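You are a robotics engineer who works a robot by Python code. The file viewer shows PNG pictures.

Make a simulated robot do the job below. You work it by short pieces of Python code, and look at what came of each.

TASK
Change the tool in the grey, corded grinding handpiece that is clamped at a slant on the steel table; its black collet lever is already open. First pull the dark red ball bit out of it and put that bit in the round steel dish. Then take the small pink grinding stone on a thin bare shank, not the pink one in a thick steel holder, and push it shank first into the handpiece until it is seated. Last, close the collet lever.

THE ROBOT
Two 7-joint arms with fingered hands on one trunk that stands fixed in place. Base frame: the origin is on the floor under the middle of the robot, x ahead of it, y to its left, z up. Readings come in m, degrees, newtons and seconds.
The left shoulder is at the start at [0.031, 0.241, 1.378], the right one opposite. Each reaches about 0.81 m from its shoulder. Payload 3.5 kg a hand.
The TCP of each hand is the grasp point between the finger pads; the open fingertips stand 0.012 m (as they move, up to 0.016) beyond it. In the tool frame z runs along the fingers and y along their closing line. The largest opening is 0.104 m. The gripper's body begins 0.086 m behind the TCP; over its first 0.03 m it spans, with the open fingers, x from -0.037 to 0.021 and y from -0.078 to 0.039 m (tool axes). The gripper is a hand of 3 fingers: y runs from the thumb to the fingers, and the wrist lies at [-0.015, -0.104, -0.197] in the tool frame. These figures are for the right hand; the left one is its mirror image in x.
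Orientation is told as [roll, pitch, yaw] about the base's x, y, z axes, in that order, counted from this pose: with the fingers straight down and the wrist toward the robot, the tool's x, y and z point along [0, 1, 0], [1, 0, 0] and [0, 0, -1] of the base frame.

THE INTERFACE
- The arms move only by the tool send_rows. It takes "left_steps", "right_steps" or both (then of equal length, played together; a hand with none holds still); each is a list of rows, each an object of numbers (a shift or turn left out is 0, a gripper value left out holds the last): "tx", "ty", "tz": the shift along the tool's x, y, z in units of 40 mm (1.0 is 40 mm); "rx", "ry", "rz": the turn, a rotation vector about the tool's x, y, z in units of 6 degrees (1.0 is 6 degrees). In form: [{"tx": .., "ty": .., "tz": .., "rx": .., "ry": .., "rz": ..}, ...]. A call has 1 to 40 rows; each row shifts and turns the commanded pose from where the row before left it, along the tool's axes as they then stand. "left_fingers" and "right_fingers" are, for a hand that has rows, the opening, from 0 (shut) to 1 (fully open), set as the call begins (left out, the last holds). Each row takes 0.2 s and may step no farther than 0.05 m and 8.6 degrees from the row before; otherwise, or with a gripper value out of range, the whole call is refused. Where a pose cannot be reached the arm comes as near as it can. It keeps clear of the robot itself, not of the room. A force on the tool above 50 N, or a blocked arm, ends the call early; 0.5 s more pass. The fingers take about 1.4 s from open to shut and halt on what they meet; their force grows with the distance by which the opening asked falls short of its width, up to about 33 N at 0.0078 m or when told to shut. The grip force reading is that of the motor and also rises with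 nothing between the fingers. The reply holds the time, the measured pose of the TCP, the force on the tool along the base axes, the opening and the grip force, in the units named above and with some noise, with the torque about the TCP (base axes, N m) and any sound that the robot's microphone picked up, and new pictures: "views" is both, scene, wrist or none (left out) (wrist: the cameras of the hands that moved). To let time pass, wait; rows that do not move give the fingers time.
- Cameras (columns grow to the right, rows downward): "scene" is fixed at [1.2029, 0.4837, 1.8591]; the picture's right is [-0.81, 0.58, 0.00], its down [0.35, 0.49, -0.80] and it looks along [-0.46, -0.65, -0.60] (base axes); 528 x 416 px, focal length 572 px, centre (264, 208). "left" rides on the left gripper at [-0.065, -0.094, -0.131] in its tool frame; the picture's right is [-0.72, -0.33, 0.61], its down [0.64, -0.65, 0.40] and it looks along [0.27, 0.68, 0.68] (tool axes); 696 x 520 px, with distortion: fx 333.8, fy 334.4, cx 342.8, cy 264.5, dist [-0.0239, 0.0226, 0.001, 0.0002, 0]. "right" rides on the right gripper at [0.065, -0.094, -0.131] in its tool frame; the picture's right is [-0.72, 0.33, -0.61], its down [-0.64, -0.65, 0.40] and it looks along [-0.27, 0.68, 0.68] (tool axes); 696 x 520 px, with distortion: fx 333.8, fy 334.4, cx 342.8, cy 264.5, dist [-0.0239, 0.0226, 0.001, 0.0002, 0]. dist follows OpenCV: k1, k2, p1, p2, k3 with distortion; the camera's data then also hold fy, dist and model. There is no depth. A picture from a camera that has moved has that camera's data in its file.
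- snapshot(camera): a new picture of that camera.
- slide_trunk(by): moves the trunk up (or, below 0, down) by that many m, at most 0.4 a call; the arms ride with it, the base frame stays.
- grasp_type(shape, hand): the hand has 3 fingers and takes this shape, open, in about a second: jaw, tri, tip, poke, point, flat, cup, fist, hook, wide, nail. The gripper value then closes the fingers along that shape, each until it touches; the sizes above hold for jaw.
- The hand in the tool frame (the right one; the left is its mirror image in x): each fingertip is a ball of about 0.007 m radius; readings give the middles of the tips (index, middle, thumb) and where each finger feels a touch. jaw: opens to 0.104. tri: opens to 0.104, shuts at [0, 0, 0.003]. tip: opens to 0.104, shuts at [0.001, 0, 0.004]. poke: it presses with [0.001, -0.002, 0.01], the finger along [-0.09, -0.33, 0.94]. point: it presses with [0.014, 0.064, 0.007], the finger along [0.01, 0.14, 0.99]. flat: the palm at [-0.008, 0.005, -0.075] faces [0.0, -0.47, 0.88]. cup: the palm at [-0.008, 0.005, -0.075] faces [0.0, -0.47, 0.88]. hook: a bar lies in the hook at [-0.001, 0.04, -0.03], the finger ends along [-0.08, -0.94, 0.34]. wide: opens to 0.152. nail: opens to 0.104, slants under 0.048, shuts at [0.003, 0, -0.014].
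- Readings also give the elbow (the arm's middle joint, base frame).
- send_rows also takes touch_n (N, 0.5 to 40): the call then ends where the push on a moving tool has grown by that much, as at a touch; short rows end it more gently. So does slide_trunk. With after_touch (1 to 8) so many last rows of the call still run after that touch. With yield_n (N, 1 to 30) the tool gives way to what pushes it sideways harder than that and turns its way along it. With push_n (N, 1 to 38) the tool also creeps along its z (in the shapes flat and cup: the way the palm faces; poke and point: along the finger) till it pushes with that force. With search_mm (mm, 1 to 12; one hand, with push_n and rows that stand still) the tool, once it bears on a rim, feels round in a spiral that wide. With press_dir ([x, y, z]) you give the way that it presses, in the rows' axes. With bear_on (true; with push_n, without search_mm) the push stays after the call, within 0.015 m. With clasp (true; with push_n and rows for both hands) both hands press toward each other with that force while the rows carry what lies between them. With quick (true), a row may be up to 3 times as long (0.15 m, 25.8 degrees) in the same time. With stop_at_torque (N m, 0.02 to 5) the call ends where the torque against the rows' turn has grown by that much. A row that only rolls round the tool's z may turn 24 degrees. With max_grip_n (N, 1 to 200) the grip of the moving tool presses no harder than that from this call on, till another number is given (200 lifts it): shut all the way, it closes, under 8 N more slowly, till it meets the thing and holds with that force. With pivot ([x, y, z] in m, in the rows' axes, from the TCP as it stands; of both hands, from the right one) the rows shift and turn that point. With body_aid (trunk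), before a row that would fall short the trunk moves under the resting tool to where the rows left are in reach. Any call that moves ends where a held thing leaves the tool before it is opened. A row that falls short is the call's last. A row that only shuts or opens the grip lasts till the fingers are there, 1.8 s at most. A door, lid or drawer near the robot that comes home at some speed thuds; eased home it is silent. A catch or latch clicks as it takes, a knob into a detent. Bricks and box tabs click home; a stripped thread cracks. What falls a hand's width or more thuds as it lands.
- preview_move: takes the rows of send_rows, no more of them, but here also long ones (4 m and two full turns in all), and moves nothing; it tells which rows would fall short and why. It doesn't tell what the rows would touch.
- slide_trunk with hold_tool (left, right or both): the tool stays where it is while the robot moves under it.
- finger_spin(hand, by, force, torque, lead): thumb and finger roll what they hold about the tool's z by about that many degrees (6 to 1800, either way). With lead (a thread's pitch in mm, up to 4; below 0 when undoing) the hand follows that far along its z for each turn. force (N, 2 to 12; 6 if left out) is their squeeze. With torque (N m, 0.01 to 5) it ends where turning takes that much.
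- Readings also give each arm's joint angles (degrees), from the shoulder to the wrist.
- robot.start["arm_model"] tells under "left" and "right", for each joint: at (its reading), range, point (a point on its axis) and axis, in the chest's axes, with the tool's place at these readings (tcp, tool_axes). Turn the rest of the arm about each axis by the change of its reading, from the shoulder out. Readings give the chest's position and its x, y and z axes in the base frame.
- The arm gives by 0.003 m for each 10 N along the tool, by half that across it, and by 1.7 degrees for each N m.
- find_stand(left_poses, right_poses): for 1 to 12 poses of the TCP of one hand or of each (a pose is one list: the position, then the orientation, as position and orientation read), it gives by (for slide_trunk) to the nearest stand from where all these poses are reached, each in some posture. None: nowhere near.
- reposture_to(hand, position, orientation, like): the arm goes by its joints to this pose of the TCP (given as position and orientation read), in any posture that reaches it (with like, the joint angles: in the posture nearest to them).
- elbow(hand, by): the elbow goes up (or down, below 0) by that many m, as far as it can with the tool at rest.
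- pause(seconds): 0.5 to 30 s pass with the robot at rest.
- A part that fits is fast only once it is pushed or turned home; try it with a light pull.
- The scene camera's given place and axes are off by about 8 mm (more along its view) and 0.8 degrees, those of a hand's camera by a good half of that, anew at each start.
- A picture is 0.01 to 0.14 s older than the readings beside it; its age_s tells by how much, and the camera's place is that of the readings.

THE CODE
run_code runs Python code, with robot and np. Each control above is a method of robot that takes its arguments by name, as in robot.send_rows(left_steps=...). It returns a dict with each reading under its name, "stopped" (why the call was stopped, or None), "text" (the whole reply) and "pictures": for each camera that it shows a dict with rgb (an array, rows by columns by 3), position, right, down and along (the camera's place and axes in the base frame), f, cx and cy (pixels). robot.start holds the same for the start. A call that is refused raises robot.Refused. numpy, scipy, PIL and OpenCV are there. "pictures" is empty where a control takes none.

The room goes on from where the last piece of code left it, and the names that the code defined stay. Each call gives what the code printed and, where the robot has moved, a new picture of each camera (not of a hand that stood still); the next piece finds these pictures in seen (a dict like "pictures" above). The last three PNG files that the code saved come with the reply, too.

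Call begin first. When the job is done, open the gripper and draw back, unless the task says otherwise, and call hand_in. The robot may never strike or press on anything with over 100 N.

Request:
begin()

```text
The code runs in /workdir/runs/start0.
t: 0.0
left_position: [0.5415, -0.0104, 1.293]
left_orientation: [0.0, 0.0, 0.1]
left_wrist_force: [-0.7, -0.4, -0.4]
left_ft_torque: [0.04, -0.02, 0.0]
left_opening: 0.1037
left_grip_force: 0.0
left_shape: jaw
left_fingertips: [[-0.0057, 0.0581, 0.0037], [0.011, 0.0587, 0.0041], [-0.0002, -0.059, 0.0016]]
left_joint angles: [81.9, 0.3, -52.9, 79.7, 34.7, -105.9, 54.6]
left_elbow: [0.3321, 0.2205, 1.3435]
right_position: [0.2667, -0.4084, 1.118]
right_orientation: [0.1, 0.0, 0.1]
right_wrist_force: [0.0, 0.0, -1.0]
right_ft_torque: [0.0, 0.0, -0.01]
right_opening: 0.1035
right_grip_force: 0.0
right_shape: jaw
right_fingertips: [[0.0059, 0.0578, 0.0029], [-0.0119, 0.0585, 0.0044], [0.0003, -0.0592, 0.0022]]
right_joint angles: [9.8, 128.8, -55.5, 143.8, -2.1, -20.5, 112.8]
right_elbow: [0.0237, -0.4899, 1.5499]
trunk travel left (down, up): [-0.473, 0.281]
chest position: [0.0115, -0.0007, 1.3789]
chest axes: [[0.9995, 0.0, -0.0308], [0.0, 1.0, 0.0], [0.0308, 0.0, 0.9995]]
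at 0 s; pictures: scene, right, left
```

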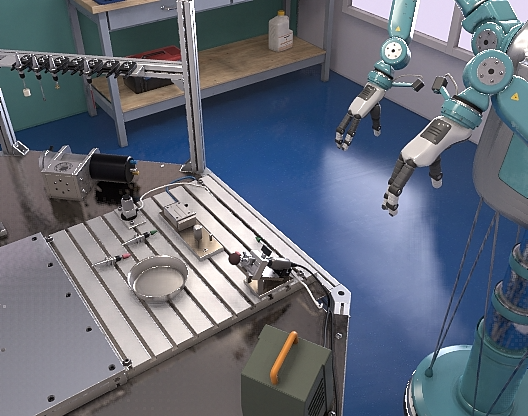

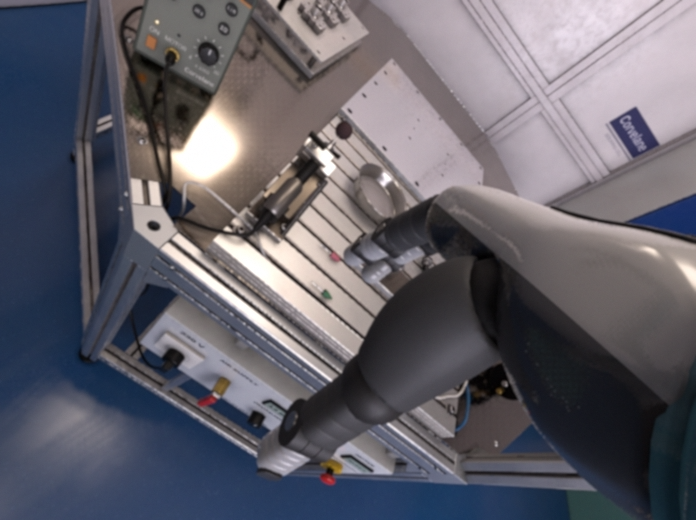

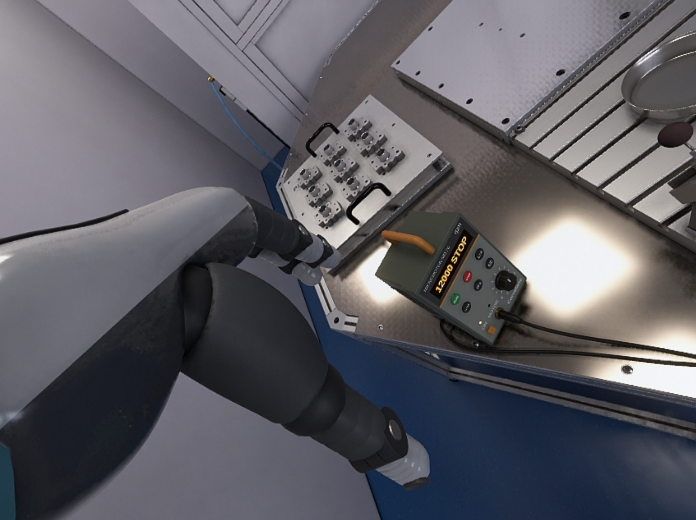

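```python
import numpy as np, cv2
from PIL import Image
s=robot.start
print(s.keys())
for k,v in s['pictures'].items():
    print(k,{a:b for a,b in v.items() if a!='rgb'})
print(s['arm_model'])
def crop(p,box,sc,name):
    im=Image.fromarray(p['rgb'] if isinstance(p,dict) else p).crop(box)
    im=im.resize((int(im.width*sc),int(im.height*sc)),Image.LANCZOS); im.save(name)
crop(s['pictures']['scene'],(70,160,350,340),4,'a.png')
crop(s['pictures']['right'],(200,90,460,330),4,'b.png')
```

```text
dict_keys(['stopped', 'text', 't', 'left_position', 'left_orientation', 'left_wrist_force', 'left_ft_torque', 'left_opening', 'left_grip_force', 'left_shape', 'left_fingertips', 'left_joint angles', 'left_elbow', 'right_position', 'right_orientation', 'right_wrist_force', 'right_ft_torque', 'right_opening', 'right_grip_force', 'right_shape', 'right_fingertips', 'right_joint angles', 'right_elbow', 'trunk travel left (down, up)', 'chest position', 'chest axes', 'pictures', 'arm_model'])
scene {'position': array([1.2029, 0.4837, 1.8591]), 'right': array([-0.8134,  0.5818,  0.    ]), 'down': array([ 0.35  ,  0.4893, -0.7988]), 'along': array([-0.4647, -0.6497, -0.6016]), 'f': 571.5, 'cx': 264.0, 'cy': 208.0, 'age_s': 0.101}
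right {'position': array([ 0.1749, -0.346 ,  1.2492]), 'right': array([ 0.3269, -0.7194,  0.6128]), 'down': array([-0.6533, -0.6406, -0.4035]), 'along': array([ 0.6829, -0.2684, -0.6795]), 'f': 333.8, 'cx': 342.8, 'cy': 264.5, 'fy': 334.4, 'dist': array([-0.0239,  0.0226,  0.001 ,  0.0002,  0.    ]), 'model': 'radial', 'age_s': 0.036}
left {'position': array([ 0.4474, -0.0749,  1.4238]), 'right': array([-0.326 , -0.72  , -0.6126]), 'down': array([-0.6542,  0.6397, -0.4035]), 'along': array([ 0.6824,  0.2692, -0.6796]), 'f': 333.8, 'cx': 342.8, 'cy': 264.5, 'fy': 334.4, 'dist': array([-0.0239,  0.0226,  0.001 ,  0.0002,  0.    ]), 'model': 'radial', 'age_s': 0.027}
{'left': {'at': [81.92, 0.27, -52.9, 79.72, 34.69, -105.91, 54.63], 'range': [[-66.0, 170.0], [-23.0, 147.0], [-147.0, 147.0], [2.0, 144.0], [-164.0, 164.0], [-115.0, 115.0], [-172.0, 172.0]], 'point': [[0.02, 0.1735, 0.0], [0.02, 0.2405, 0.0], [0.1096, 0.2409, -0.0127], [0.3211, 0.219, -0.0253], [0.3722, 0.1534, 0.0178], [0.4221, 0.005, 0.1242], [0.4565, 0.005, 0.0813]], 'axis': [[0.0, -1.0, 0.0], [0.1406, 0.0, 0.9901], [-0.9901, -0.0046, 0.1406], [-0.1094, -0.6032, -0.79], [-0.2637, 0.7839, -0.5621], [-0.6354, -0.5796, -0.5102], [-0.6257, -0.0008, 0.7801]], 'slides': [False, False, False, False, False, False, False], 'tcp': [0.5325, -0.01, -0.0698], 'tool_axes': [[-0.0012, 1.0, 0.0], [0.9995, 0.0012, 0.0302], [0.0302, 0.0001, -0.9995]]}, 'right': {'at': [9.8, 128.76, -55.51, 143.81, -2.15, -20.51, 112.78], 'range': [[-66.0, 170.0], [-23.0, 147.0], [-147.0, 147.0], [2.0, 144.0], [-164.0, 164.0], [-115.0, 115.0], [-172.0, 172.0]], 'point': [[0.02, -0.1735, 0.0], [0.02, -0.2405, 0.0], [0.0104, -0.3111, 0.0558], [0.007, -0.4905, 0.1706], [0.0635, -0.4868, 0.0961], [0.1544, -0.4253, -0.0582], [0.1888, -0.4252, -0.1011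]], 'axis': [[0.0, -1.0, 0.0], [-0.9854, 0.0, -0.1702], [-0.1066, -0.7797, 0.617], [0.737, 0.3546, 0.5754], [0.4801, 0.3246, -0.8149], [0.7187, 0.3871, 0.5776], [0.6259, 0.0018, -0.7799]], 'slides': [False, False, False, False, False, False, False], 'tcp': [0.2647, -0.4098, -0.2522], 'tool_axes': [[-0.0011, 1.0, 0.0014], [0.9995, 0.001, 0.0305], [0.0305, 0.0014, -0.9995]]}}
at 0 s; pictures: a.png, b.png
```

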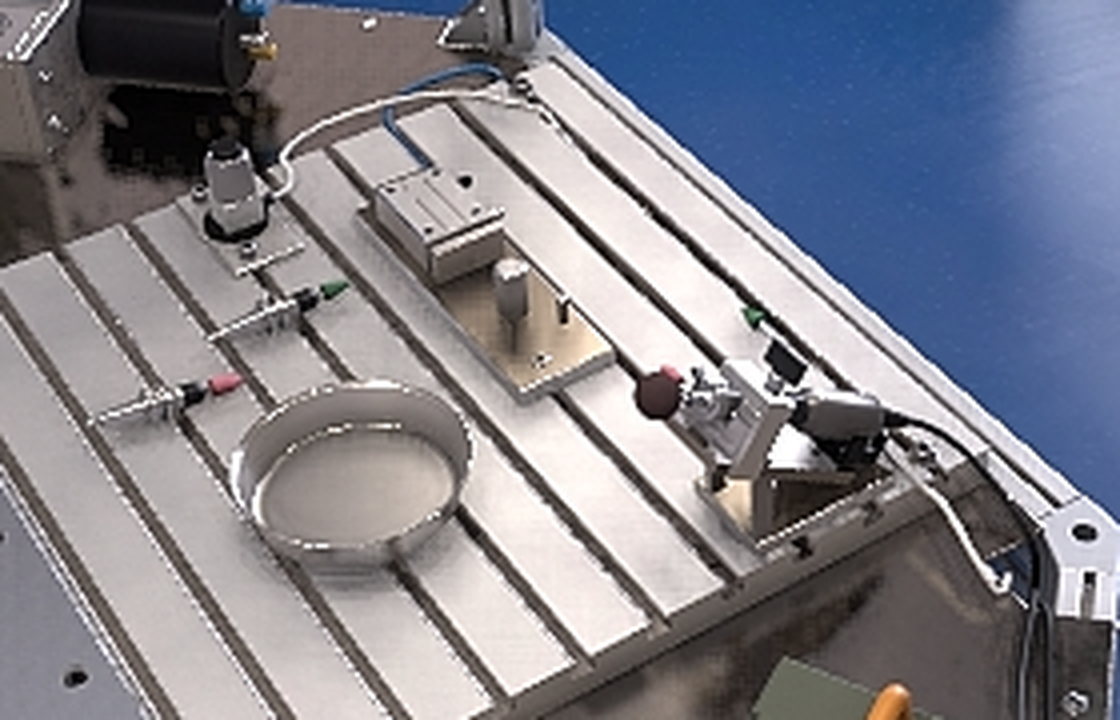

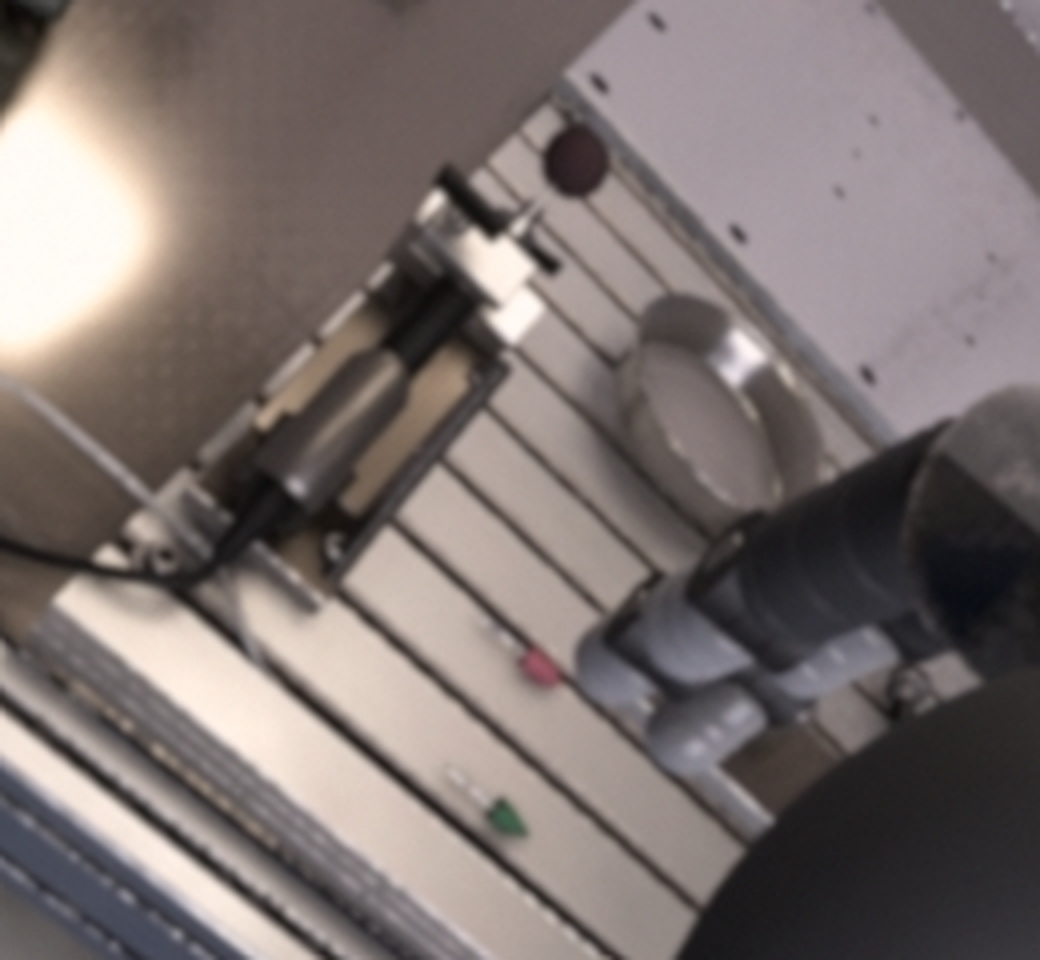

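```python
from scipy.spatial.transform import Rotation as Rot
np.set_printoptions(precision=4,suppress=True,linewidth=160)
def ray(p,uv):
    u,v=uv
    if 'dist' in p:
        K=np.array([[p['f'],0,p['cx']],[0,p['fy'],p['cy']],[0,0,1.]])
        x,y=cv2.undistortPoints(np.array([[[u,v]]],float),K,np.array(p['dist']))[0,0]
    else:
        x,y=(u-p['cx'])/p['f'],(v-p['cy'])/p['f']
    d=x*np.array(p['right'])+y*np.array(p['down'])+np.array(p['along'])
    return np.array(p['position']),d/np.linalg.norm(d)
def proj(p,X):
    X=np.atleast_2d(X)-np.array(p['position'])
    c=np.stack([X@p['right'],X@p['down'],X@p['along']],1)
    if 'dist' in p:
        K=np.array([[p['f'],0,p['cx']],[0,p['fy'],p['cy']],[0,0,1.]])
        uv=cv2.projectPoints(c,np.zeros(3),np.zeros(3),K,np.array(p['dist']))[0][:,0]
    else:
        uv=np.stack([c[:,0]/c[:,2]*p['f']+p['cx'],c[:,1]/c[:,2]*p['f']+p['cy']],1)
    return uv
def tri(obs):
    A=np.zeros((3,3));b=np.zeros(3)
    rs=[ray(p,uv) for p,uv in obs]
    for o,d in rs:
        M=np.eye(3)-np.outer(d,d);A+=M;b+=M@o
    X=np.linalg.solve(A,b)
    return X,[round(float(np.linalg.norm(np.cross(X-o,d)))*1000,1) for o,d in rs]
def onz(p,uv,z):
    o,d=ray(p,uv);return o+d*(z-o[2])/d[2]
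R0=np.array([[0,1,0],[1,0,0],[0,0,-1.]]).T
def o2R(o): return Rot.from_euler('xyz',o,degrees=True).as_matrix()@R0
def R2o(R): return Rot.from_matrix(R@R0.T).as_euler('xyz',degrees=True)
P=s['pictures']
print('ball',tri([(P['scene'],(234.75,259)),(P['right'],(344.25,130)),(P['left'],(675,135))]))
print('green',tri([(P['scene'],(258,239.2)),(P['right'],(326.7,294.5))]))
print('pink',tri([(P['scene'],(238,253.7)),(P['right'],(335,257))]))
print('rear',tri([(P['scene'],(291,263.5)),(P['right'],(270,213))]))
print('dish',tri([(P['scene'],(158,276.5)),(P['right'],(381,192))]))
```

```text
ball (array([ 0.6888, -0.3522,  0.9729]), [1.8, 2.0, 2.5])
green (array([ 0.5118, -0.5085,  0.8386]), [2.1, 2.1])
pink (array([ 0.5902, -0.4902,  0.8388]), [2.1, 2.1])
rear (array([ 0.5252, -0.3499,  0.8776]), [2.6, 2.6])
dish (array([ 0.8156, -0.5063,  0.8652]), [4.5, 4.5])
at 0 s; pictures: none, as the robot has not moved
```

```python
c30,s30=np.cos(np.radians(30)),np.sin(np.radians(30))
def Rxz(x,z):
    x=np.array(x,float);z=np.array(z,float);z/=np.linalg.norm(z);x=x-z*(x@z);x/=np.linalg.norm(x)
    return np.stack([x,np.cross(z,x),z],1)
Rins=Rxz([-c30,0,-s30],[s30,0,-c30])
print(R2o(Rins))
poses=[[0.689,-0.352,0.973,*R2o(Rins)],[0.74,-0.352,1.0,*R2o(Rins)],[0.59,-0.49,0.84,0,0,0],[0.80,-0.50,0.88,0,-20,45],[0.57,-0.35,0.93,0,0,0]]
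poses=[[float(x) for x in p] for p in poses]
print(robot.find_stand(right_poses=poses)['text'])
for p in poses: print(p,robot.find_stand(right_poses=[p])['text'])
```

```text
[-30.   0.  90.]
by: None
[0.689, -0.352, 0.973, -29.999999999999993, 0.0, 90.0] by: -0.4
[0.74, -0.352, 1.0, -29.999999999999993, 0.0, 90.0] by: None
[0.59, -0.49, 0.84, 0.0, 0.0, 0.0] by: -0.3
[0.8, -0.5, 0.88, 0.0, -20.0, 45.0] by: None
[0.57, -0.35, 0.93, 0.0, 0.0, 0.0] by: -0.1
at 0 s; pictures: scene
```

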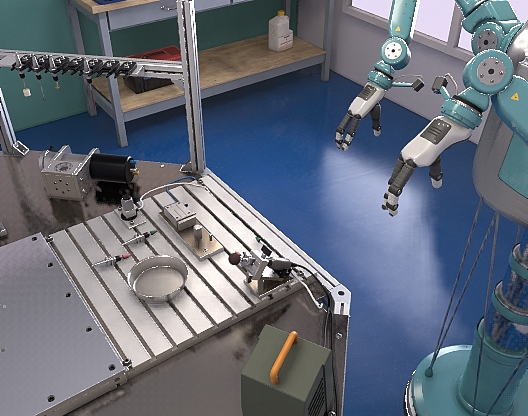

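```python
sc=P['scene']
for n,uv in dict(corner=(349,291),edge2=(205,172),edge3=(343,410),plate1=(313,277),plate2=(127,370),plate3=(45,237),plate4=(205,177)).items(): print(n,onz(sc,uv,0.83))
print('box handle',tri([(sc,(284,356)),(P['left'],(410,238))]))
print('post',onz(sc,(197,175),0.82))
AM=s['arm_model']
def fk(hand,q,full=False):
    m=AM[hand];T=np.eye(4);pts=[]
    for i in range(7):
        a=np.array(m['axis'][i]);a/=np.linalg.norm(a);p=np.array(m['point'][i])
        pts.append(T[:3,:3]@p+T[:3,3])
        R=Rot.from_rotvec(a*np.radians(q[i]-m['at'][i])).as_matrix()
        Ti=np.eye(4);Ti[:3,:3]=R;Ti[:3,3]=p-R@p
        T=T@Ti
    p=T[:3,:3]@np.array(m['tcp'])+T[:3,3];R=T[:3,:3]@np.array(m['tool_axes']).T
    return (p,R,np.array(pts)) if full else (p,R)
from scipy.optimize import least_squares
def ik(hand,p,R,chest,q0=None,n=12,seed=0):
    cp,cR=chest
    pl=cR.T@(np.array(p)-cp);Rl=cR.T@R
    rg=np.array(AM[hand]['range']);rng=np.random.default_rng(seed);out=[]
    def f(q):
        a,B=fk(hand,q)
        return np.r_[(a-pl)*1000,Rot.from_matrix(B@Rl.T).as_rotvec()*300]
    for k in range(n):
        qq=np.clip(q0,rg[:,0]+1.1,rg[:,1]-1.1) if (k==0 and q0 is not None) else rng.uniform(rg[:,0]+2,rg[:,1]-2)
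        r=least_squares(f,qq,bounds=(rg[:,0]+1,rg[:,1]-1),max_nfev=40)
        out.append((np.linalg.norm(r.fun),r.x))
    out.sort(key=lambda t:t[0]);return out
def chest_of(r): return np.array(r['chest position']),np.array(r['chest axes']).T
print(fk('right',s['right_joint angles'],True))
for o in [(0,0,0),(0,-30,0),(0,-60,0),(-30,0,90),(0,-30,45),(0,-45,90),(0,-45,-90),(0,-30,90)]:
    print(o,[robot.find_stand(right_poses=[[x,-0.352,z,*o]])['text'] for x,z in [(0.689,0.973),(0.735,1.0)]])
```

```text
corner [ 0.4359 -0.222   0.83  ]
edge2 [ 0.451  -0.8988  0.83  ]
edge3 [0.675  0.0223 0.83  ]
plate1 [ 0.4773 -0.3135  0.83  ]
plate2 [ 0.991  -0.3247  0.83  ]
plate3 [ 0.9862 -0.875   0.83  ]
plate4 [ 0.4661 -0.8736  0.83  ]
box handle (array([ 0.7895, -0.0355,  1.0276]), [2.1, 2.1])
post [ 0.4742 -0.9121  0.82  ]
(array([ 0.2647, -0.41  , -0.2521]), array([[-0.0001,  0.9995,  0.0303],
       [ 1.    ,  0.    ,  0.0013],
       [ 0.0013,  0.0303, -0.9995]]), array([[ 0.02  , -0.1735,  0.    ],
       [ 0.02  , -0.2405,  0.    ],
       [ 0.0104, -0.3111,  0.0558],
       [ 0.007 , -0.4904,  0.1708],
       [ 0.0635, -0.4867,  0.0963],
       [ 0.1544, -0.4254, -0.0581],
       [ 0.1888, -0.4253, -0.101 ]]))
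(0, 0, 0) ['by: -0.4', 'by: -0.4']
(0, -30, 0) ['by: -0.2', 'by: -0.3']
(0, -60, 0) ['by: -0.2', 'by: -0.3']
(-30, 0, 90) ['by: -0.4', 'by: None']
(0, -30, 45) ['by: -0.4', 'by: -0.4']
(0, -45, 90) ['by: None', 'by: None']
(0, -45, -90) ['by: -0.4', 'by: None']
(0, -30, 90) ['by: None', 'by: None']
at 0 s; pictures: scene
```

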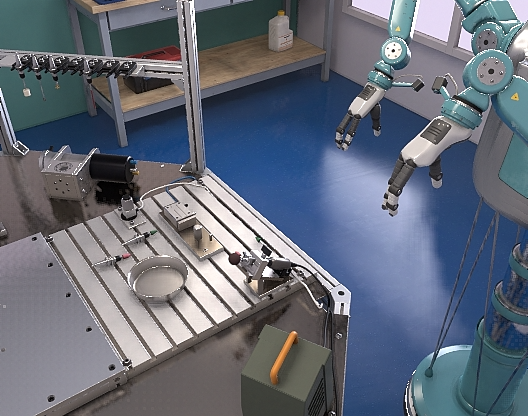

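```python
r=robot.slide_trunk(by=-0.2,hold_tool='both');print(r['text'])
```

```text
t: 0.9
left_position: [0.5413, -0.0102, 1.2934]
left_orientation: [0.0, 0.0, 0.1]
left_wrist_force: [0.6, -0.6, 0.7]
left_ft_torque: [0.02, 0.04, 0.02]
left_opening: 0.1037
left_grip_force: 0.2
left_shape: jaw
left_fingertips: [[-0.0057, 0.0581, 0.0037], [0.011, 0.0587, 0.0041], [-0.0002, -0.059, 0.0016]]
left_joint angles: [82.6, 0.1, -52.6, 79.5, 35.0, -106.3, 54.5]
left_elbow: [0.3327, 0.218, 1.3428]
right_position: [0.2682, -0.4114, 1.1194]
right_orientation: [0.1, 0.0, 0.1]
right_wrist_force: [-0.1, -0.4, 1.1]
right_ft_torque: [0.01, -0.02, -0.02]
right_opening: 0.1035
right_grip_force: 0.1
right_shape: jaw
right_fingertips: [[0.0059, 0.0578, 0.0029], [-0.0119, 0.0585, 0.0044], [0.0003, -0.0592, 0.0022]]
right_joint angles: [10.3, 129.9, -55.3, 144.0, -1.7, -19.6, 113.0]
right_elbow: [0.0225, -0.4864, 1.5475]
right hand out of reach, approached as far as the arm can: row 1
trunk travel left (down, up): [-0.469, 0.286]
chest position: [0.0117, 0.0005, 1.373]
chest axes: [[0.9995, 0.0, -0.0323], [0.0, 1.0, 0.0], [0.0323, 0.0, 0.9995]]
at 1 s; pictures: scene
```

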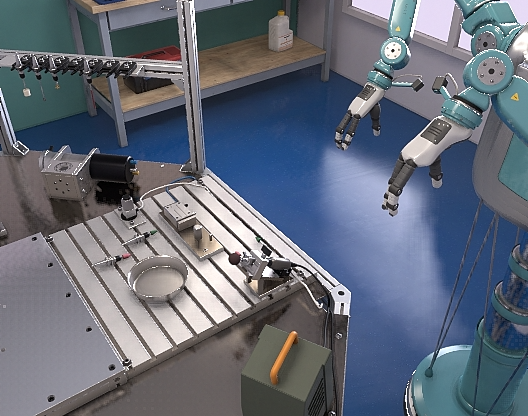

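```python
last=r
def pose(hand,r=None):
    r=r or last
    return np.array(r[hand+'_position']),o2R(r[hand+'_orientation'])
def mkrows(p0,R0_,p1,R1,step=0.03,rstep=6,nmin=1):
    rv=Rot.from_matrix(R0_.T@R1).as_rotvec()
    n=int(max(nmin,np.ceil(np.linalg.norm(p1-p0)/step),np.ceil(np.degrees(np.linalg.norm(rv))/rstep)))
    rows=[];R=R0_.copy()
    for i in range(n):
        d=R.T@(p1-p0)/n/0.04;w=np.degrees(rv)/n/6
        rows.append(dict(tx=float(d[0]),ty=float(d[1]),tz=float(d[2]),rx=float(w[0]),ry=float(w[1]),rz=float(w[2])))
        R=R@Rot.from_rotvec(rv/n).as_matrix()
    return rows
def brief(r,hand):
    g=lambda k:r.get(hand+'_'+k)
    print('t',r['t'],hand,'p',g('position'),'o',g('orientation'),'F',g('wrist_force'),'T',g('ft_torque'),'op',g('opening'),'gf',g('grip_force'),'stop',r['stopped'])
    for l in r['text'].split('\n'):
        if not any(l.startswith(k) for k in ('t:','left_','right_','trunk travel','chest ')): print('   >>',l)
        elif 'touch' in l or 'feel' in l: print('   >>',l)
def go(hand,p=None,R=None,step=0.03,rstep=6,fingers=None,quiet=False,nmin=1,**kw):
    global last
    p0,R0_=pose(hand)
    p=p0 if p is None else np.array(p,float)
    R=R0_ if R is None else (o2R(R) if np.ndim(R)==1 else R)
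    rows=mkrows(p0,R0_,p,R,step,rstep,nmin)
    if fingers is not None: kw[hand+'_fingers']=fingers
    for i in range(0,len(rows),40):
        last=robot.send_rows(**{hand+'_steps':rows[i:i+40]},**kw)
        if last['stopped']: break
    if not quiet:
        brief(last,hand)
        pe,Re=pose(hand);print('   err mm',(pe-p)*1000,'deg',round(np.degrees(Rot.from_matrix(Re.T@R).magnitude()),2),'q',last[hand+'_joint angles'],'elb',last[hand+'_elbow'])
    return last
def prev(hand,p,R):
    p0,R0_=pose(hand);R=o2R(R) if np.ndim(R)==1 else R
    rows=mkrows(p0,R0_,np.array(p,float),R,0.03,6)
    print(robot.preview_move(**{hand+'_steps':rows})['text'])
prev('right',[0.47,-0.42,1.12],[0,0,0])
go('right',[0.47,-0.42,1.12],[0,0,0])
last=robot.slide_trunk(by=-0.2,hold_tool='both');print(last['text'])
```

```text
every row is in reach
right fingertips at the last pose, as now bent (base frame): [[0.528, -0.413, 1.116], [0.529, -0.43, 1.115], [0.411, -0.419, 1.117]]
t 2.8 right p [0.4709, -0.417, 1.1195] o [0.1, 0.1, 0.1] F [-0.4, 0.2, 0.1] T [-0.02, 0.02, -0.01] op 0.1035 gf 0.0 stop None
   >> right joints allow a turn about the tool's z of: [120.0, -90.0]
   err mm [ 0.9  3.  -0.5] deg 0.17 q [-35.7, 138.8, -7.6, 107.3, 25.1, -6.1, 113.3] elb [0.1907, -0.4429, 1.5341]
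t: 4.4
left_position: [0.541, -0.0098, 1.2941]
left_orientation: [0.0, 0.0, 0.1]
left_wrist_force: [-0.6, -0.1, -0.4]
left_ft_torque: [0.03, 0.01, 0.0]
left_opening: 0.1037
left_grip_force: 0.0
left_shape: jaw
left_fingertips: [[-0.0057, 0.0581, 0.0037], [0.011, 0.0587, 0.0041], [-0.0002, -0.059, 0.0016]]
left_joint angles: [90.1, -2.0, -49.5, 76.1, 37.3, -110.3, 52.7]
left_elbow: [0.3398, 0.2064, 1.3248]
right_position: [0.4714, -0.4173, 1.1198]
right_orientation: [0.1, 0.0, 0.1]
right_wrist_force: [0.4, -0.2, 0.0]
right_ft_torque: [0.01, 0.03, 0.0]
right_opening: 0.1035
right_grip_force: 0.2
right_shape: jaw
right_fingertips: [[0.0059, 0.0578, 0.0029], [-0.0119, 0.0585, 0.0044], [0.0003, -0.0592, 0.0022]]
right_joint angles: [-25.2, 146.0, -14.5, 110.0, 22.9, 0.3, 120.4]
right_elbow: [0.1811, -0.4128, 1.5233]
right hand out of reach, approached as far as the arm can: row 1
trunk travel left (down, up): [-0.415, 0.339]
chest position: [0.0197, -0.0002, 1.3214]
chest axes: [[0.9986, 0.0, -0.0535], [0.0, 1.0, 0.0001], [0.0535, -0.0001, 0.9986]]
at 4 s; pictures: scene, right
```

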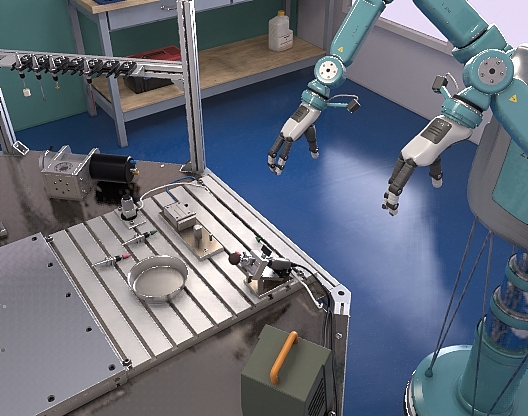

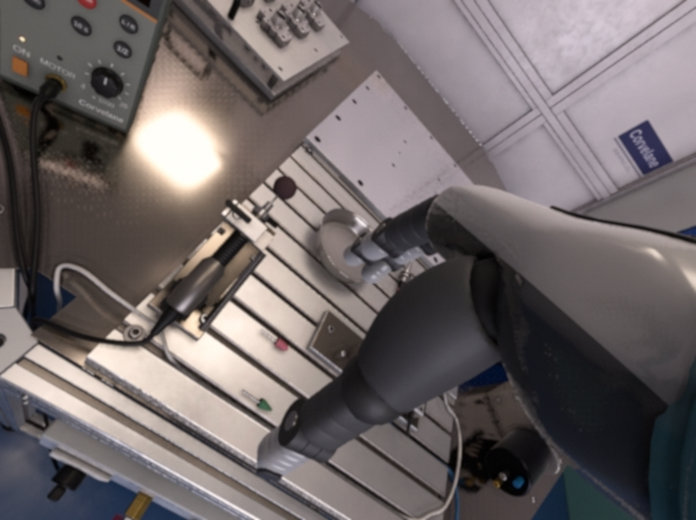

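```python
V=[dict(seen)]
last=robot.slide_trunk(by=-0.1);print(last['text'])
```

```text
t: 6.2
left_position: [0.5406, -0.0098, 1.1929]
left_orientation: [0.0, -0.1, 0.1]
left_wrist_force: [-0.7, 0.2, -0.7]
left_ft_torque: [0.0, 0.02, 0.02]
left_opening: 0.1037
left_grip_force: 0.0
left_shape: jaw
left_fingertips: [[-0.0057, 0.0581, 0.0037], [0.011, 0.0587, 0.0041], [-0.0002, -0.059, 0.0016]]
left_joint angles: [91.4, -2.2, -47.4, 82.3, 35.7, -115.3, 54.3]
left_elbow: [0.3592, 0.2082, 1.2142]
right_position: [0.4699, -0.4174, 1.0205]
right_orientation: [0.0, 0.1, 0.0]
right_wrist_force: [0.2, -0.1, -0.3]
right_ft_torque: [0.0, -0.01, -0.02]
right_opening: 0.1035
right_grip_force: 0.1
right_shape: jaw
right_fingertips: [[0.0059, 0.0578, 0.0029], [-0.0119, 0.0585, 0.0044], [0.0003, -0.0592, 0.0022]]
right_joint angles: [-17.1, 143.9, -16.8, 114.8, 48.0, -2.0, 92.7]
right_elbow: [0.1817, -0.4278, 1.4259]
trunk travel left (down, up): [-0.315, 0.439]
chest position: [0.042, 0.0002, 1.2236]
chest axes: [[0.9935, 0.0, -0.1139], [0.0, 1.0, -0.0001], [0.1139, 0.0001, 0.9935]]
at 6 s; pictures: scene, right, left
```

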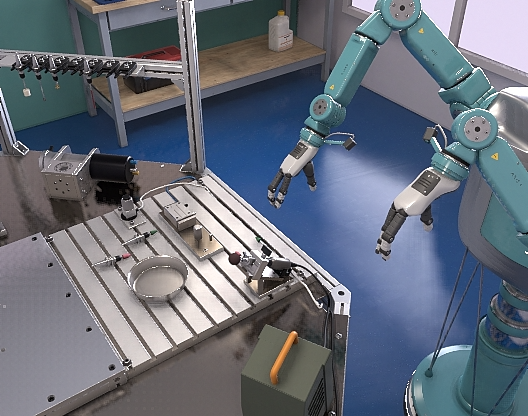

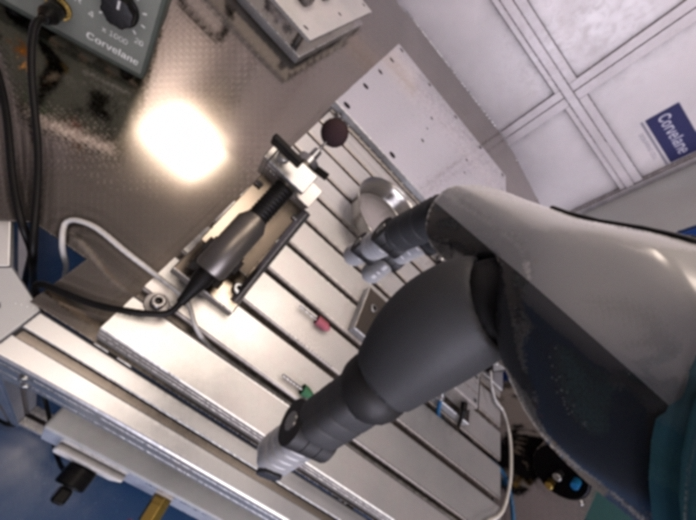

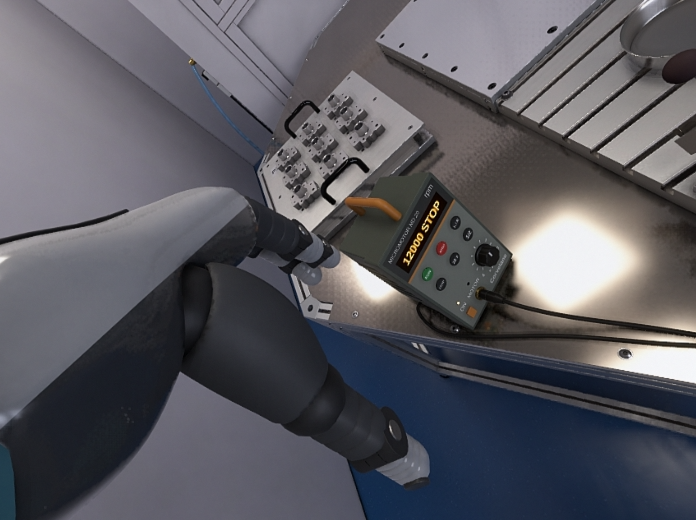

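```python
V.append(dict(seen))
def chest_est(z):
    zz=[1.3789,1.3214,1.2236];x=np.polyval(np.polyfit(zz,[.0115,.0197,.042],2),z);a=np.polyval(np.polyfit(zz,[.0308,.0535,.1141],2),z)
    return np.array([x,0,z]),Rot.from_rotvec([0,a,0]).as_matrix()
ch=chest_est(1.0);print(ch)
def show_ik(hand,p,R,ch,n=10,q0=None):
    R=o2R(R) if np.ndim(R)==1 else R
    out=ik(hand,p,R,ch,q0=q0,n=n)
    rg=np.array(AM[hand]['range'])
    for e,q in out:
        if e<2 or e==out[0][0]:
            el=ch[1]@fk(hand,q,True)[2][3]+ch[0]
            print('  e%.1f'%e,np.round(q),'marg',round(float(np.min(np.minimum(q-rg[:,0],rg[:,1]-q)))),'elb',np.round(el,2))
for p in [[0.735,-0.352,1.0,-30,0,90],[0.735,-0.352,1.0,0,-30,0],[0.59,-0.49,0.84,0,0,0],[0.80,-0.5,0.88,0,-30,0]]:
    print(p);show_ik('right',p[:3],p[3:],ch,8)
```

```text
(array([0.1325, 0.    , 1.    ]), array([[ 0.9371,  0.    ,  0.3492],
       [ 0.    ,  1.    ,  0.    ],
       [-0.3492,  0.    ,  0.9371]]))
[0.735, -0.352, 1.0, -30, 0, 90]
  e0.0 [119.  33. -45.  32. -90.  96.  83.] marg 19 elb [ 0.41 -0.39  1.05]
[0.735, -0.352, 1.0, 0, -30, 0]
  e0.0 [ -5. 146.  10.  95.  50. -11.  96.] marg 1 elb [ 0.28 -0.41  1.21]
  e0.0 [ 118.   62.  -76.   95. -125.   55. -139.] marg 33 elb [ 0.32 -0.49  1.02]
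  e0.0 [153. -21. 124.  95. -56. -53. -93.] marg 2 elb [ 0.38 -0.15  1.18]
[0.59, -0.49, 0.84, 0, 0, 0]
  e0.0 [  -5.  102.   23.   97.  -88.   50. -165.] marg 7 elb [ 0.21 -0.53  1.05]
  e0.0 [  58.   40.   18.   97. -140.  107.  170.] marg 2 elb [ 0.31 -0.44  0.83]
  e0.0 [  1. 132. -12.  97. -40.  20. 171.] marg 1 elb [ 0.24 -0.47  1.17]
  e0.1 [ 167.   20.  146.   97. -117.  -29.  -90.] marg 1 elb [ 0.32 -0.36  1.21]
[0.8, -0.5, 0.88, 0, -30, 0]
  e0.0 [-45. 128.  41.  58. -34.   9. 151.] marg 19 elb [ 0.34 -0.47  1.06]
  e1.3 [ -37.  137.   16.   58. -129.  -11.  -95.] marg 10 elb [ 0.36 -0.44  1.09]
at 6 s; pictures: none, as the robot has not moved
```

```python
ch=chest_of(last)
for p in [[0.50,-0.42,1.15,0,-30,0],[0.50,-0.42,1.15,0,-30,30],[0.50,-0.40,1.17,-30,0,60]]:
    print(p);show_ik('right',p[:3],p[3:],ch,12,q0=[100,50,-60,100,-100,70,100])
prev('right',[0.50,-0.42,1.15],[0,-30,0])
```

```text
[0.5, -0.42, 1.15, 0, -30, 0]
  e0.0 [  43.   19.   33.  125. -148.  104.  166.] marg 6 elb [ 0.25 -0.35  1.01]
  e0.0 [  3.  72.  26. 125.  55. -59.  30.] marg 19 elb [ 0.08 -0.53  1.14]
  e0.0 [  20.  118.  -22.  125. -149.   21.  -93.] marg 15 elb [ 0.06 -0.51  1.36]
  e0.0 [  4. 143. -26. 125. -35. -22. 170.] marg 2 elb [ 0.1  -0.43  1.45]
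  e0.0 [ 168.   13.  144.  125.  -55.  -45. -151.] marg 2 elb [ 0.18 -0.33  1.49]
  e0.0 [  40.   23.   31.  125. -145.  101.  170.] marg 2 elb [ 0.23 -0.37  1.01]
[0.5, -0.42, 1.15, 0, -30, 30]
  e0.0 [ 53.  97. -42. 103. -48.  34. 140.] marg 32 elb [ 0.07 -0.54  1.25]
  e0.0 [ 52.  97. -41. 103. 133. -34. -41.] marg 31 elb [ 0.07 -0.54  1.25]
  e0.0 [ -7.  81.  31. 103. -68.  46. 152.] marg 20 elb [ 0.08 -0.54  1.18]
  e0.0 [   7.  123.  -23.  103. -150.  -28. -102.] marg 14 elb [ 0.09 -0.5   1.38]
  e0.0 [   5.  125.  -24.  103. -144.  -30. -107.] marg 20 elb [ 0.09 -0.49  1.39]
  e0.2 [ 169.   33.  146.  103. -106.  -52. -130.] marg 1 elb [ 0.16 -0.42  1.45]
  e1.9 [ 135.    4.  117.  103.  -71.  -98. -129.] marg 17 elb [ 0.3  -0.28  1.4 ]
[0.5, -0.4, 1.17, -30, 0, 60]
  e0.0 [-11. 104.  32. 106. -70.  53. 132.] marg 38 elb [ 0.11 -0.53  1.3 ]
  e0.0 [ -0. 146. -15. 106.  14.  28.  69.] marg 1 elb [ 0.12 -0.42  1.46]
  e0.0 [ 67.  76. -30. 106.  91. -76. -43.] marg 38 elb [ 0.15 -0.53  1.2 ]
  e0.5 [ 138.  -15.  111.  106.  -83.  -88. -155.] marg 8 elb [ 0.29 -0.19  1.41]
every row is in reach
right fingertips at the last pose, as now bent (base frame): [[0.553, -0.415, 1.175], [0.554, -0.432, 1.175], [0.451, -0.421, 1.117]]
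at 6 s; pictures: scene
```

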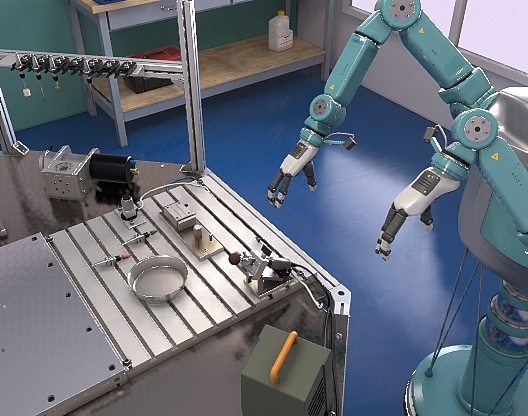

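```python
go('right',[0.52,-0.42,1.15],[0,-30,30])
last=robot.elbow(hand='right',by=-0.15);print(last['text'])
```

```text
t 8.2 right p [0.5213, -0.4207, 1.1487] o [0.1, -30.2, 30.2] F [-0.9, 0.2, -0.4] T [-0.01, 0.04, 0.02] op 0.1035 gf 0.1 stop None
   >> right joints allow a turn about the tool's z of: [220.0, -360.0]
   err mm [ 1.3 -0.7 -1.3] deg 0.33 q [-1.4, 123.9, -16.6, 98.4, 33.2, 29.8, 76.4] elb [0.1119, -0.4968, 1.3755]
t: 10.2
left_position: [0.5407, -0.0091, 1.1936]
left_orientation: [0.0, 0.0, 0.1]
left_wrist_force: [0.3, 0.3, -0.5]
left_ft_torque: [0.0, -0.02, 0.02]
left_opening: 0.1037
left_grip_force: 0.2
left_shape: jaw
left_fingertips: [[-0.0057, 0.0581, 0.0037], [0.011, 0.0587, 0.0041], [-0.0002, -0.059, 0.0016]]
left_joint angles: [92.4, -2.5, -47.0, 82.0, 35.9, -115.8, 54.1]
left_elbow: [0.3616, 0.2068, 1.2101]
right_position: [0.5211, -0.4205, 1.1488]
right_orientation: [0.2, -30.3, 30.0]
right_wrist_force: [-0.1, -0.1, -0.2]
right_ft_torque: [-0.01, -0.01, 0.02]
right_opening: 0.1035
right_grip_force: 0.0
right_shape: jaw
right_fingertips: [[0.0059, 0.0578, 0.0029], [-0.0119, 0.0585, 0.0044], [0.0003, -0.0592, 0.0022]]
right_joint angles: [18.4, 93.2, -4.7, 98.7, -50.5, 36.1, 141.6]
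right_elbow: [0.0881, -0.5424, 1.2351]
trunk travel left (down, up): [-0.315, 0.439]
chest position: [0.0436, 0.0012, 1.2157]
chest axes: [[0.9928, 0.0, -0.1194], [0.0, 1.0, -0.0001], [0.1194, 0.0001, 0.9928]]
at 10 s; pictures: scene, right
```

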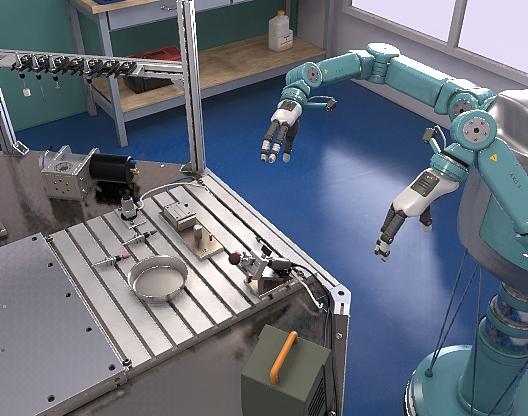

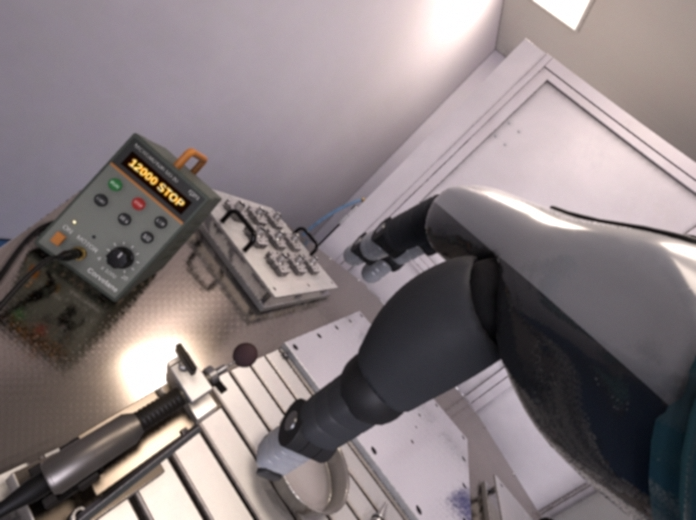

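```python
V.append(dict(seen))
prev('left',[0.56,-0.10,1.22],[0,-30,-50])
go('left',[0.56,-0.10,1.22],[0,-30,-50])
last=robot.slide_trunk(by=-0.1,hold_tool='both');print(last['text'])
```

```text
every row is in reach
left fingertips at the last pose, as now bent (base frame): [[0.589, -0.144, 1.245], [0.603, -0.135, 1.245], [0.528, -0.062, 1.188]]
t 12.6 left p [0.5611, -0.1006, 1.2205] o [0.0, -30.2, -50.1] F [0.3, 0.2, 0.2] T [-0.01, -0.01, -0.03] op 0.1037 gf 0.1 stop None
   >> left joints allow a turn about the tool's z of: [80.0, -120.0]
   err mm [ 1.1 -0.6  0.5] deg 0.22 q [88.0, 10.4, -54.1, 91.0, 54.4, -61.5, 23.2] elb [0.3611, 0.2748, 1.1872]
t: 14.7
left_position: [0.5585, -0.1018, 1.2221]
left_orientation: [-0.1, -30.2, -50.1]
left_wrist_force: [-0.8, -1.1, -0.3]
left_ft_torque: [0.0, -0.01, 0.02]
left_opening: 0.1037
left_grip_force: 0.1
left_shape: jaw
left_fingertips: [[-0.0057, 0.0581, 0.0037], [0.011, 0.0587, 0.0041], [-0.0002, -0.059, 0.0016]]
left_joint angles: [105.9, 7.1, -49.2, 87.1, 61.2, -70.8, 25.3]
left_elbow: [0.3943, 0.2564, 1.1519]
right_position: [0.5226, -0.421, 1.1497]
right_orientation: [0.1, -30.3, 30.0]
right_wrist_force: [0.0, -0.6, 0.7]
right_ft_torque: [-0.01, 0.0, 0.02]
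right_opening: 0.1035
right_grip_force: 0.0
right_shape: jaw
right_fingertips: [[0.0059, 0.0578, 0.0029], [-0.0119, 0.0585, 0.0044], [0.0003, -0.0592, 0.0022]]
right_joint angles: [32.8, 104.3, -5.0, 98.0, -41.6, 43.2, 145.7]
right_elbow: [0.0948, -0.5334, 1.1951]
trunk travel left (down, up): [-0.21, 0.544]
chest position: [0.0736, 0.0003, 1.1194]
chest axes: [[0.9782, 0.0, -0.2075], [0.0, 1.0, 0.0], [0.2075, 0.0, 0.9782]]
at 15 s; pictures: scene, left
```

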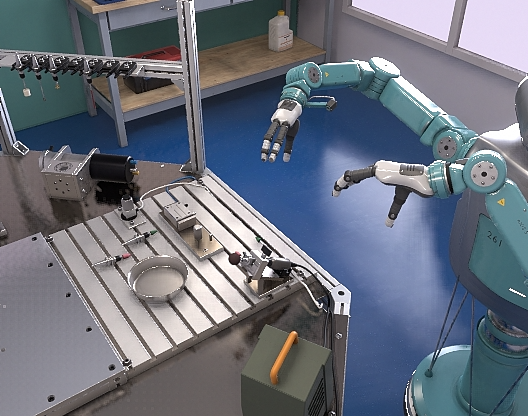

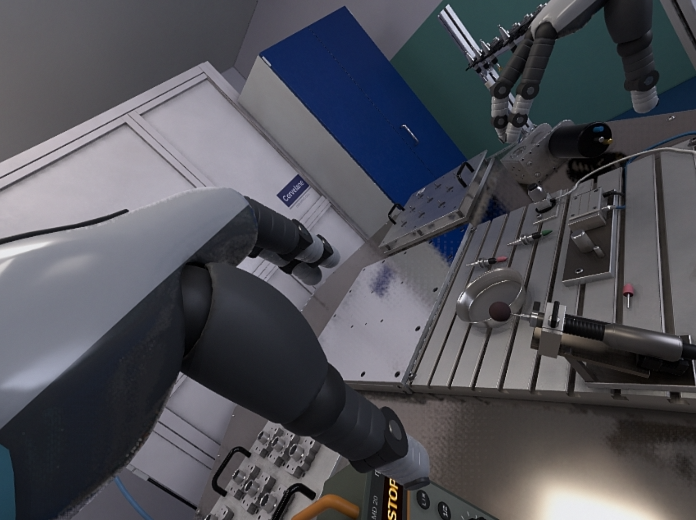

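```python
V.append(dict(seen))
last=robot.slide_trunk(by=-0.11);print(last['text'])
```

```text
t: 16.6
left_position: [0.5579, -0.1025, 1.1115]
left_orientation: [-0.1, -30.2, -50.1]
left_wrist_force: [-0.3, 0.3, -0.8]
left_ft_torque: [-0.02, -0.04, -0.02]
left_opening: 0.1037
left_grip_force: 0.0
left_shape: jaw
left_fingertips: [[-0.0057, 0.0581, 0.0037], [0.011, 0.0587, 0.0041], [-0.0002, -0.059, 0.0016]]
left_joint angles: [107.5, 1.1, -38.6, 97.1, 52.4, -84.9, 27.7]
left_elbow: [0.4437, 0.2293, 1.0077]
right_position: [0.5226, -0.4199, 1.0386]
right_orientation: [0.1, -30.4, 30.0]
right_wrist_force: [-0.3, 0.4, 0.4]
right_ft_torque: [-0.01, 0.01, 0.0]
right_opening: 0.1035
right_grip_force: 0.1
right_shape: jaw
right_fingertips: [[0.0059, 0.0578, 0.0029], [-0.0119, 0.0585, 0.0044], [0.0003, -0.0592, 0.0022]]
right_joint angles: [49.2, 123.5, -26.8, 105.5, -8.0, 37.0, 121.1]
right_elbow: [0.0853, -0.4965, 1.1479]
trunk travel left (down, up): [-0.1, 0.654]
chest position: [0.1207, -0.0004, 1.0057]
chest axes: [[0.9409, 0.0, -0.3387], [0.0, 1.0, 0.0], [0.3387, 0.0, 0.9409]]
at 17 s; pictures: scene, right, left
```

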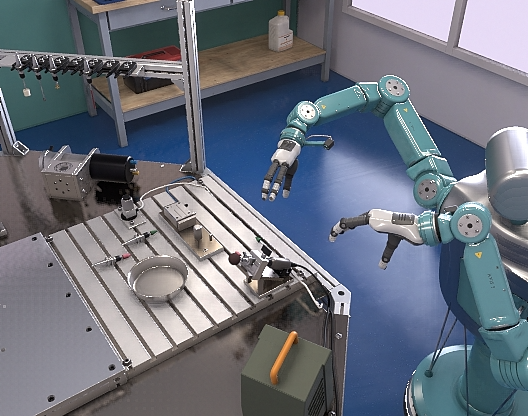

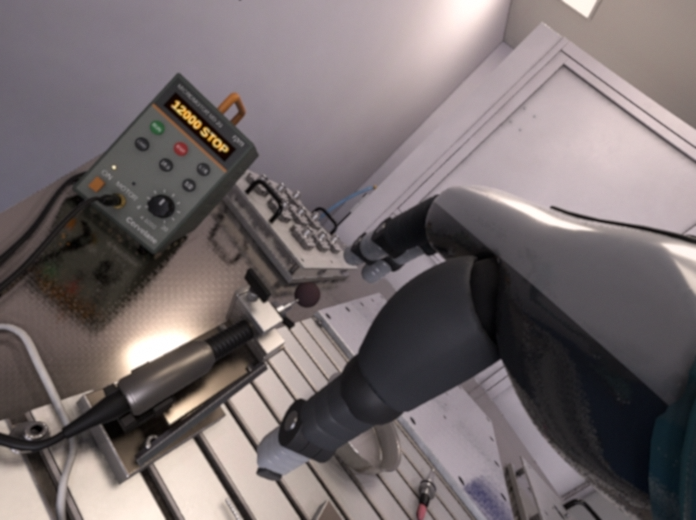

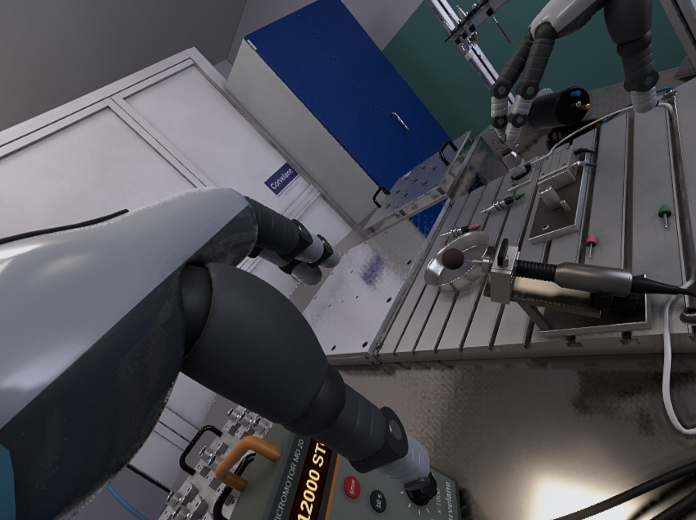

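```python
V.append(dict(seen))
print(seen['left']['position'],seen['right']['position'])
sc=seen['scene'];rr=seen['right']
print(tri([(sc,(265,324)),(rr,(257,153))]),tri([(sc,(331,350)),(rr,(179,73))]),tri([(sc,(294,334)),(rr,(237,96))]))
print('ball',tri([(seen['left'],(453,258)),(seen['right'],(308,294)),(V[3]['left'],(499,311)),(V[2]['right'],(245,354)),(V[1]['right'],(334,131))]))
prev('left',[0.66,-0.22,1.09],[0,-30,-50])
prev('left',[0.66,-0.24,1.07],[0,-20,-60])
prev('left',[0.68,-0.26,1.08],[0,-30,-60])
crop(seen['left'],(420,200,696,350),4,'a.png')
```

```text
[ 0.4141 -0.0303  1.1772] [ 0.3613 -0.4391  1.1052]
(array([ 0.7674, -0.1276,  1.0137]), [3.6, 3.6]) (array([0.708 , 0.0008, 1.0203]), [1.3, 1.3]) (array([ 0.757 , -0.0497,  1.0503]), [2.3, 2.3])
ball (array([ 0.6946, -0.3517,  0.9689]), [1.9, 0.9, 2.0, 2.6, 0.9])
every row is in reach
left fingertips at the last pose, as now bent (base frame): [[0.692, -0.262, 1.114], [0.706, -0.252, 1.113], [0.631, -0.18, 1.056]]
left hand would fall short: row 6 (row 6: joint 2 at its end (1 is at the shoulder); short by 0.017 m and 1.0 degrees; no clear posture reaches the last pose from here; it does with the tool turned by [-8.0, -28.0, 7.0] degrees about the base axes; with body_aid the robot looks for a place from which the rows are in reach)
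left fingertips at the last pose, as now bent (base frame): [[0.686, -0.289, 1.084], [0.701, -0.282, 1.084], [0.635, -0.191, 1.046]]
left hand would fall short: row 7 (row 7: joint 2 at its end (1 is at the shoulder); short by 0.019 m and 1.0 degrees; no clear posture reaches the last pose from here; it does with the tool turned by [-9.0, -27.0, 11.0] degrees about the base axes; with body_aid the robot looks for a place from which the rows are in reach)
left fingertips at the last pose, as now bent (base frame): [[0.704, -0.306, 1.103], [0.719, -0.299, 1.103], [0.658, -0.215, 1.046]]
at 17 s; pictures: scene, a.png
```

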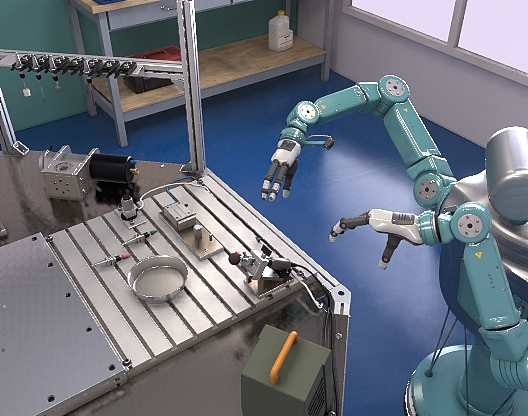

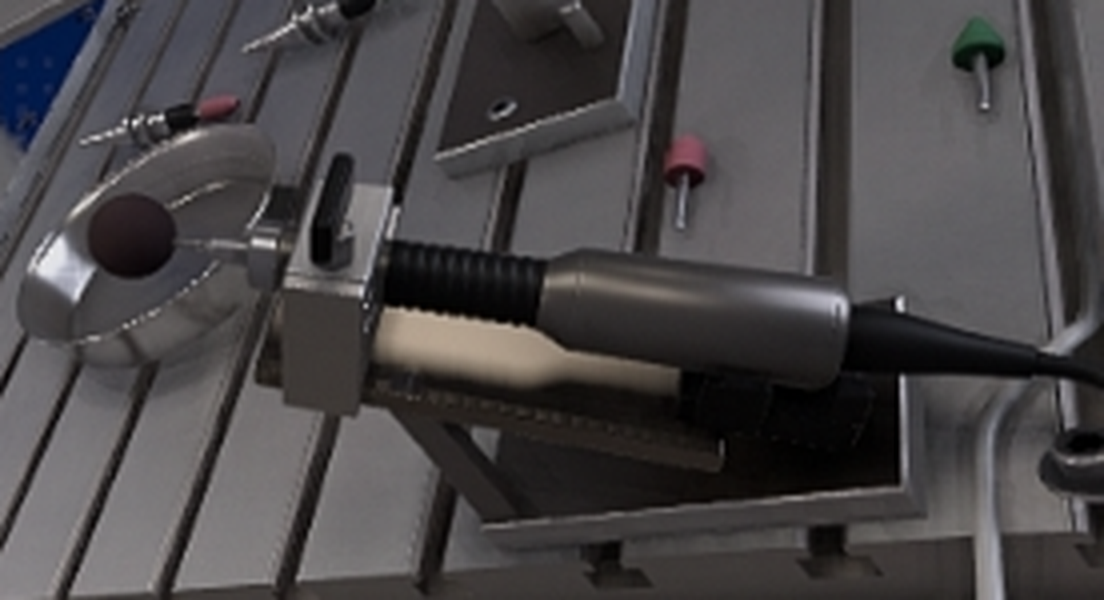

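```python
go('left',[0.66,-0.22,1.09],[0,-30,-50])
for p,o in [([0.68,-0.42,1.04],[0,0,90]),([0.68,-0.42,1.04],[-15,-10,70]),([0.68,-0.43,1.03],[0,-10,50]),([0.70,-0.43,1.0],[0,-10,30])]:
    print(p,o);prev('right',p,o)
```

```text
t 18.5 left p [0.6614, -0.2201, 1.088] o [-0.1, -29.7, -49.9] F [0.4, 0.1, 0.2] T [0.0, -0.01, 0.01] op 0.1036 gf 0.1 stop None
   >> left joints allow a turn about the tool's z of: [20.0, -50.0]
   err mm [ 1.4 -0.1 -2. ] deg 0.32 q [125.8, -12.9, -65.7, 47.9, 71.8, -50.5, 16.0] elb [0.4156, 0.1459, 1.091]
[0.68, -0.42, 1.04] [0, 0, 90]
right hand would fall short: row 9, 10, 11, 12 (row 9: joint 2 at its end (1 is at the shoulder); short by 0.013 m and 6.0 degrees; no clear posture reaches the last pose from here; with body_aid the robot looks for a place from which the rows are in reach)
right fingertips at the last pose, as now bent (base frame): [[0.674, -0.361, 1.036], [0.691, -0.36, 1.035], [0.68, -0.478, 1.038]]
[0.68, -0.42, 1.04] [-15, -10, 70]
every row is in reach
right fingertips at the last pose, as now bent (base frame): [[0.695, -0.363, 1.045], [0.711, -0.369, 1.049], [0.66, -0.474, 1.028]]
[0.68, -0.43, 1.03] [0, -10, 50]
right hand would fall short: row 6 (row 6: joint 2 at its end (1 is at the shoulder); short by 0.005 m and 1.0 degrees; no clear posture reaches the last pose from here; it does with the tool turned by [-10.0, -11.0, -3.0] degrees about the base axes; with body_aid the robot looks for a place from which the rows are in reach)
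right fingertips at the last pose, as now bent (base frame): [[0.712, -0.382, 1.037], [0.726, -0.392, 1.036], [0.642, -0.474, 1.018]]
[0.7, -0.43, 1.0] [0, -10, 30]
every row is in reach
right fingertips at the last pose, as now bent (base frame): [[0.746, -0.396, 1.007], [0.756, -0.41, 1.006], [0.649, -0.459, 0.988]]
at 18 s; pictures: scene, left
```

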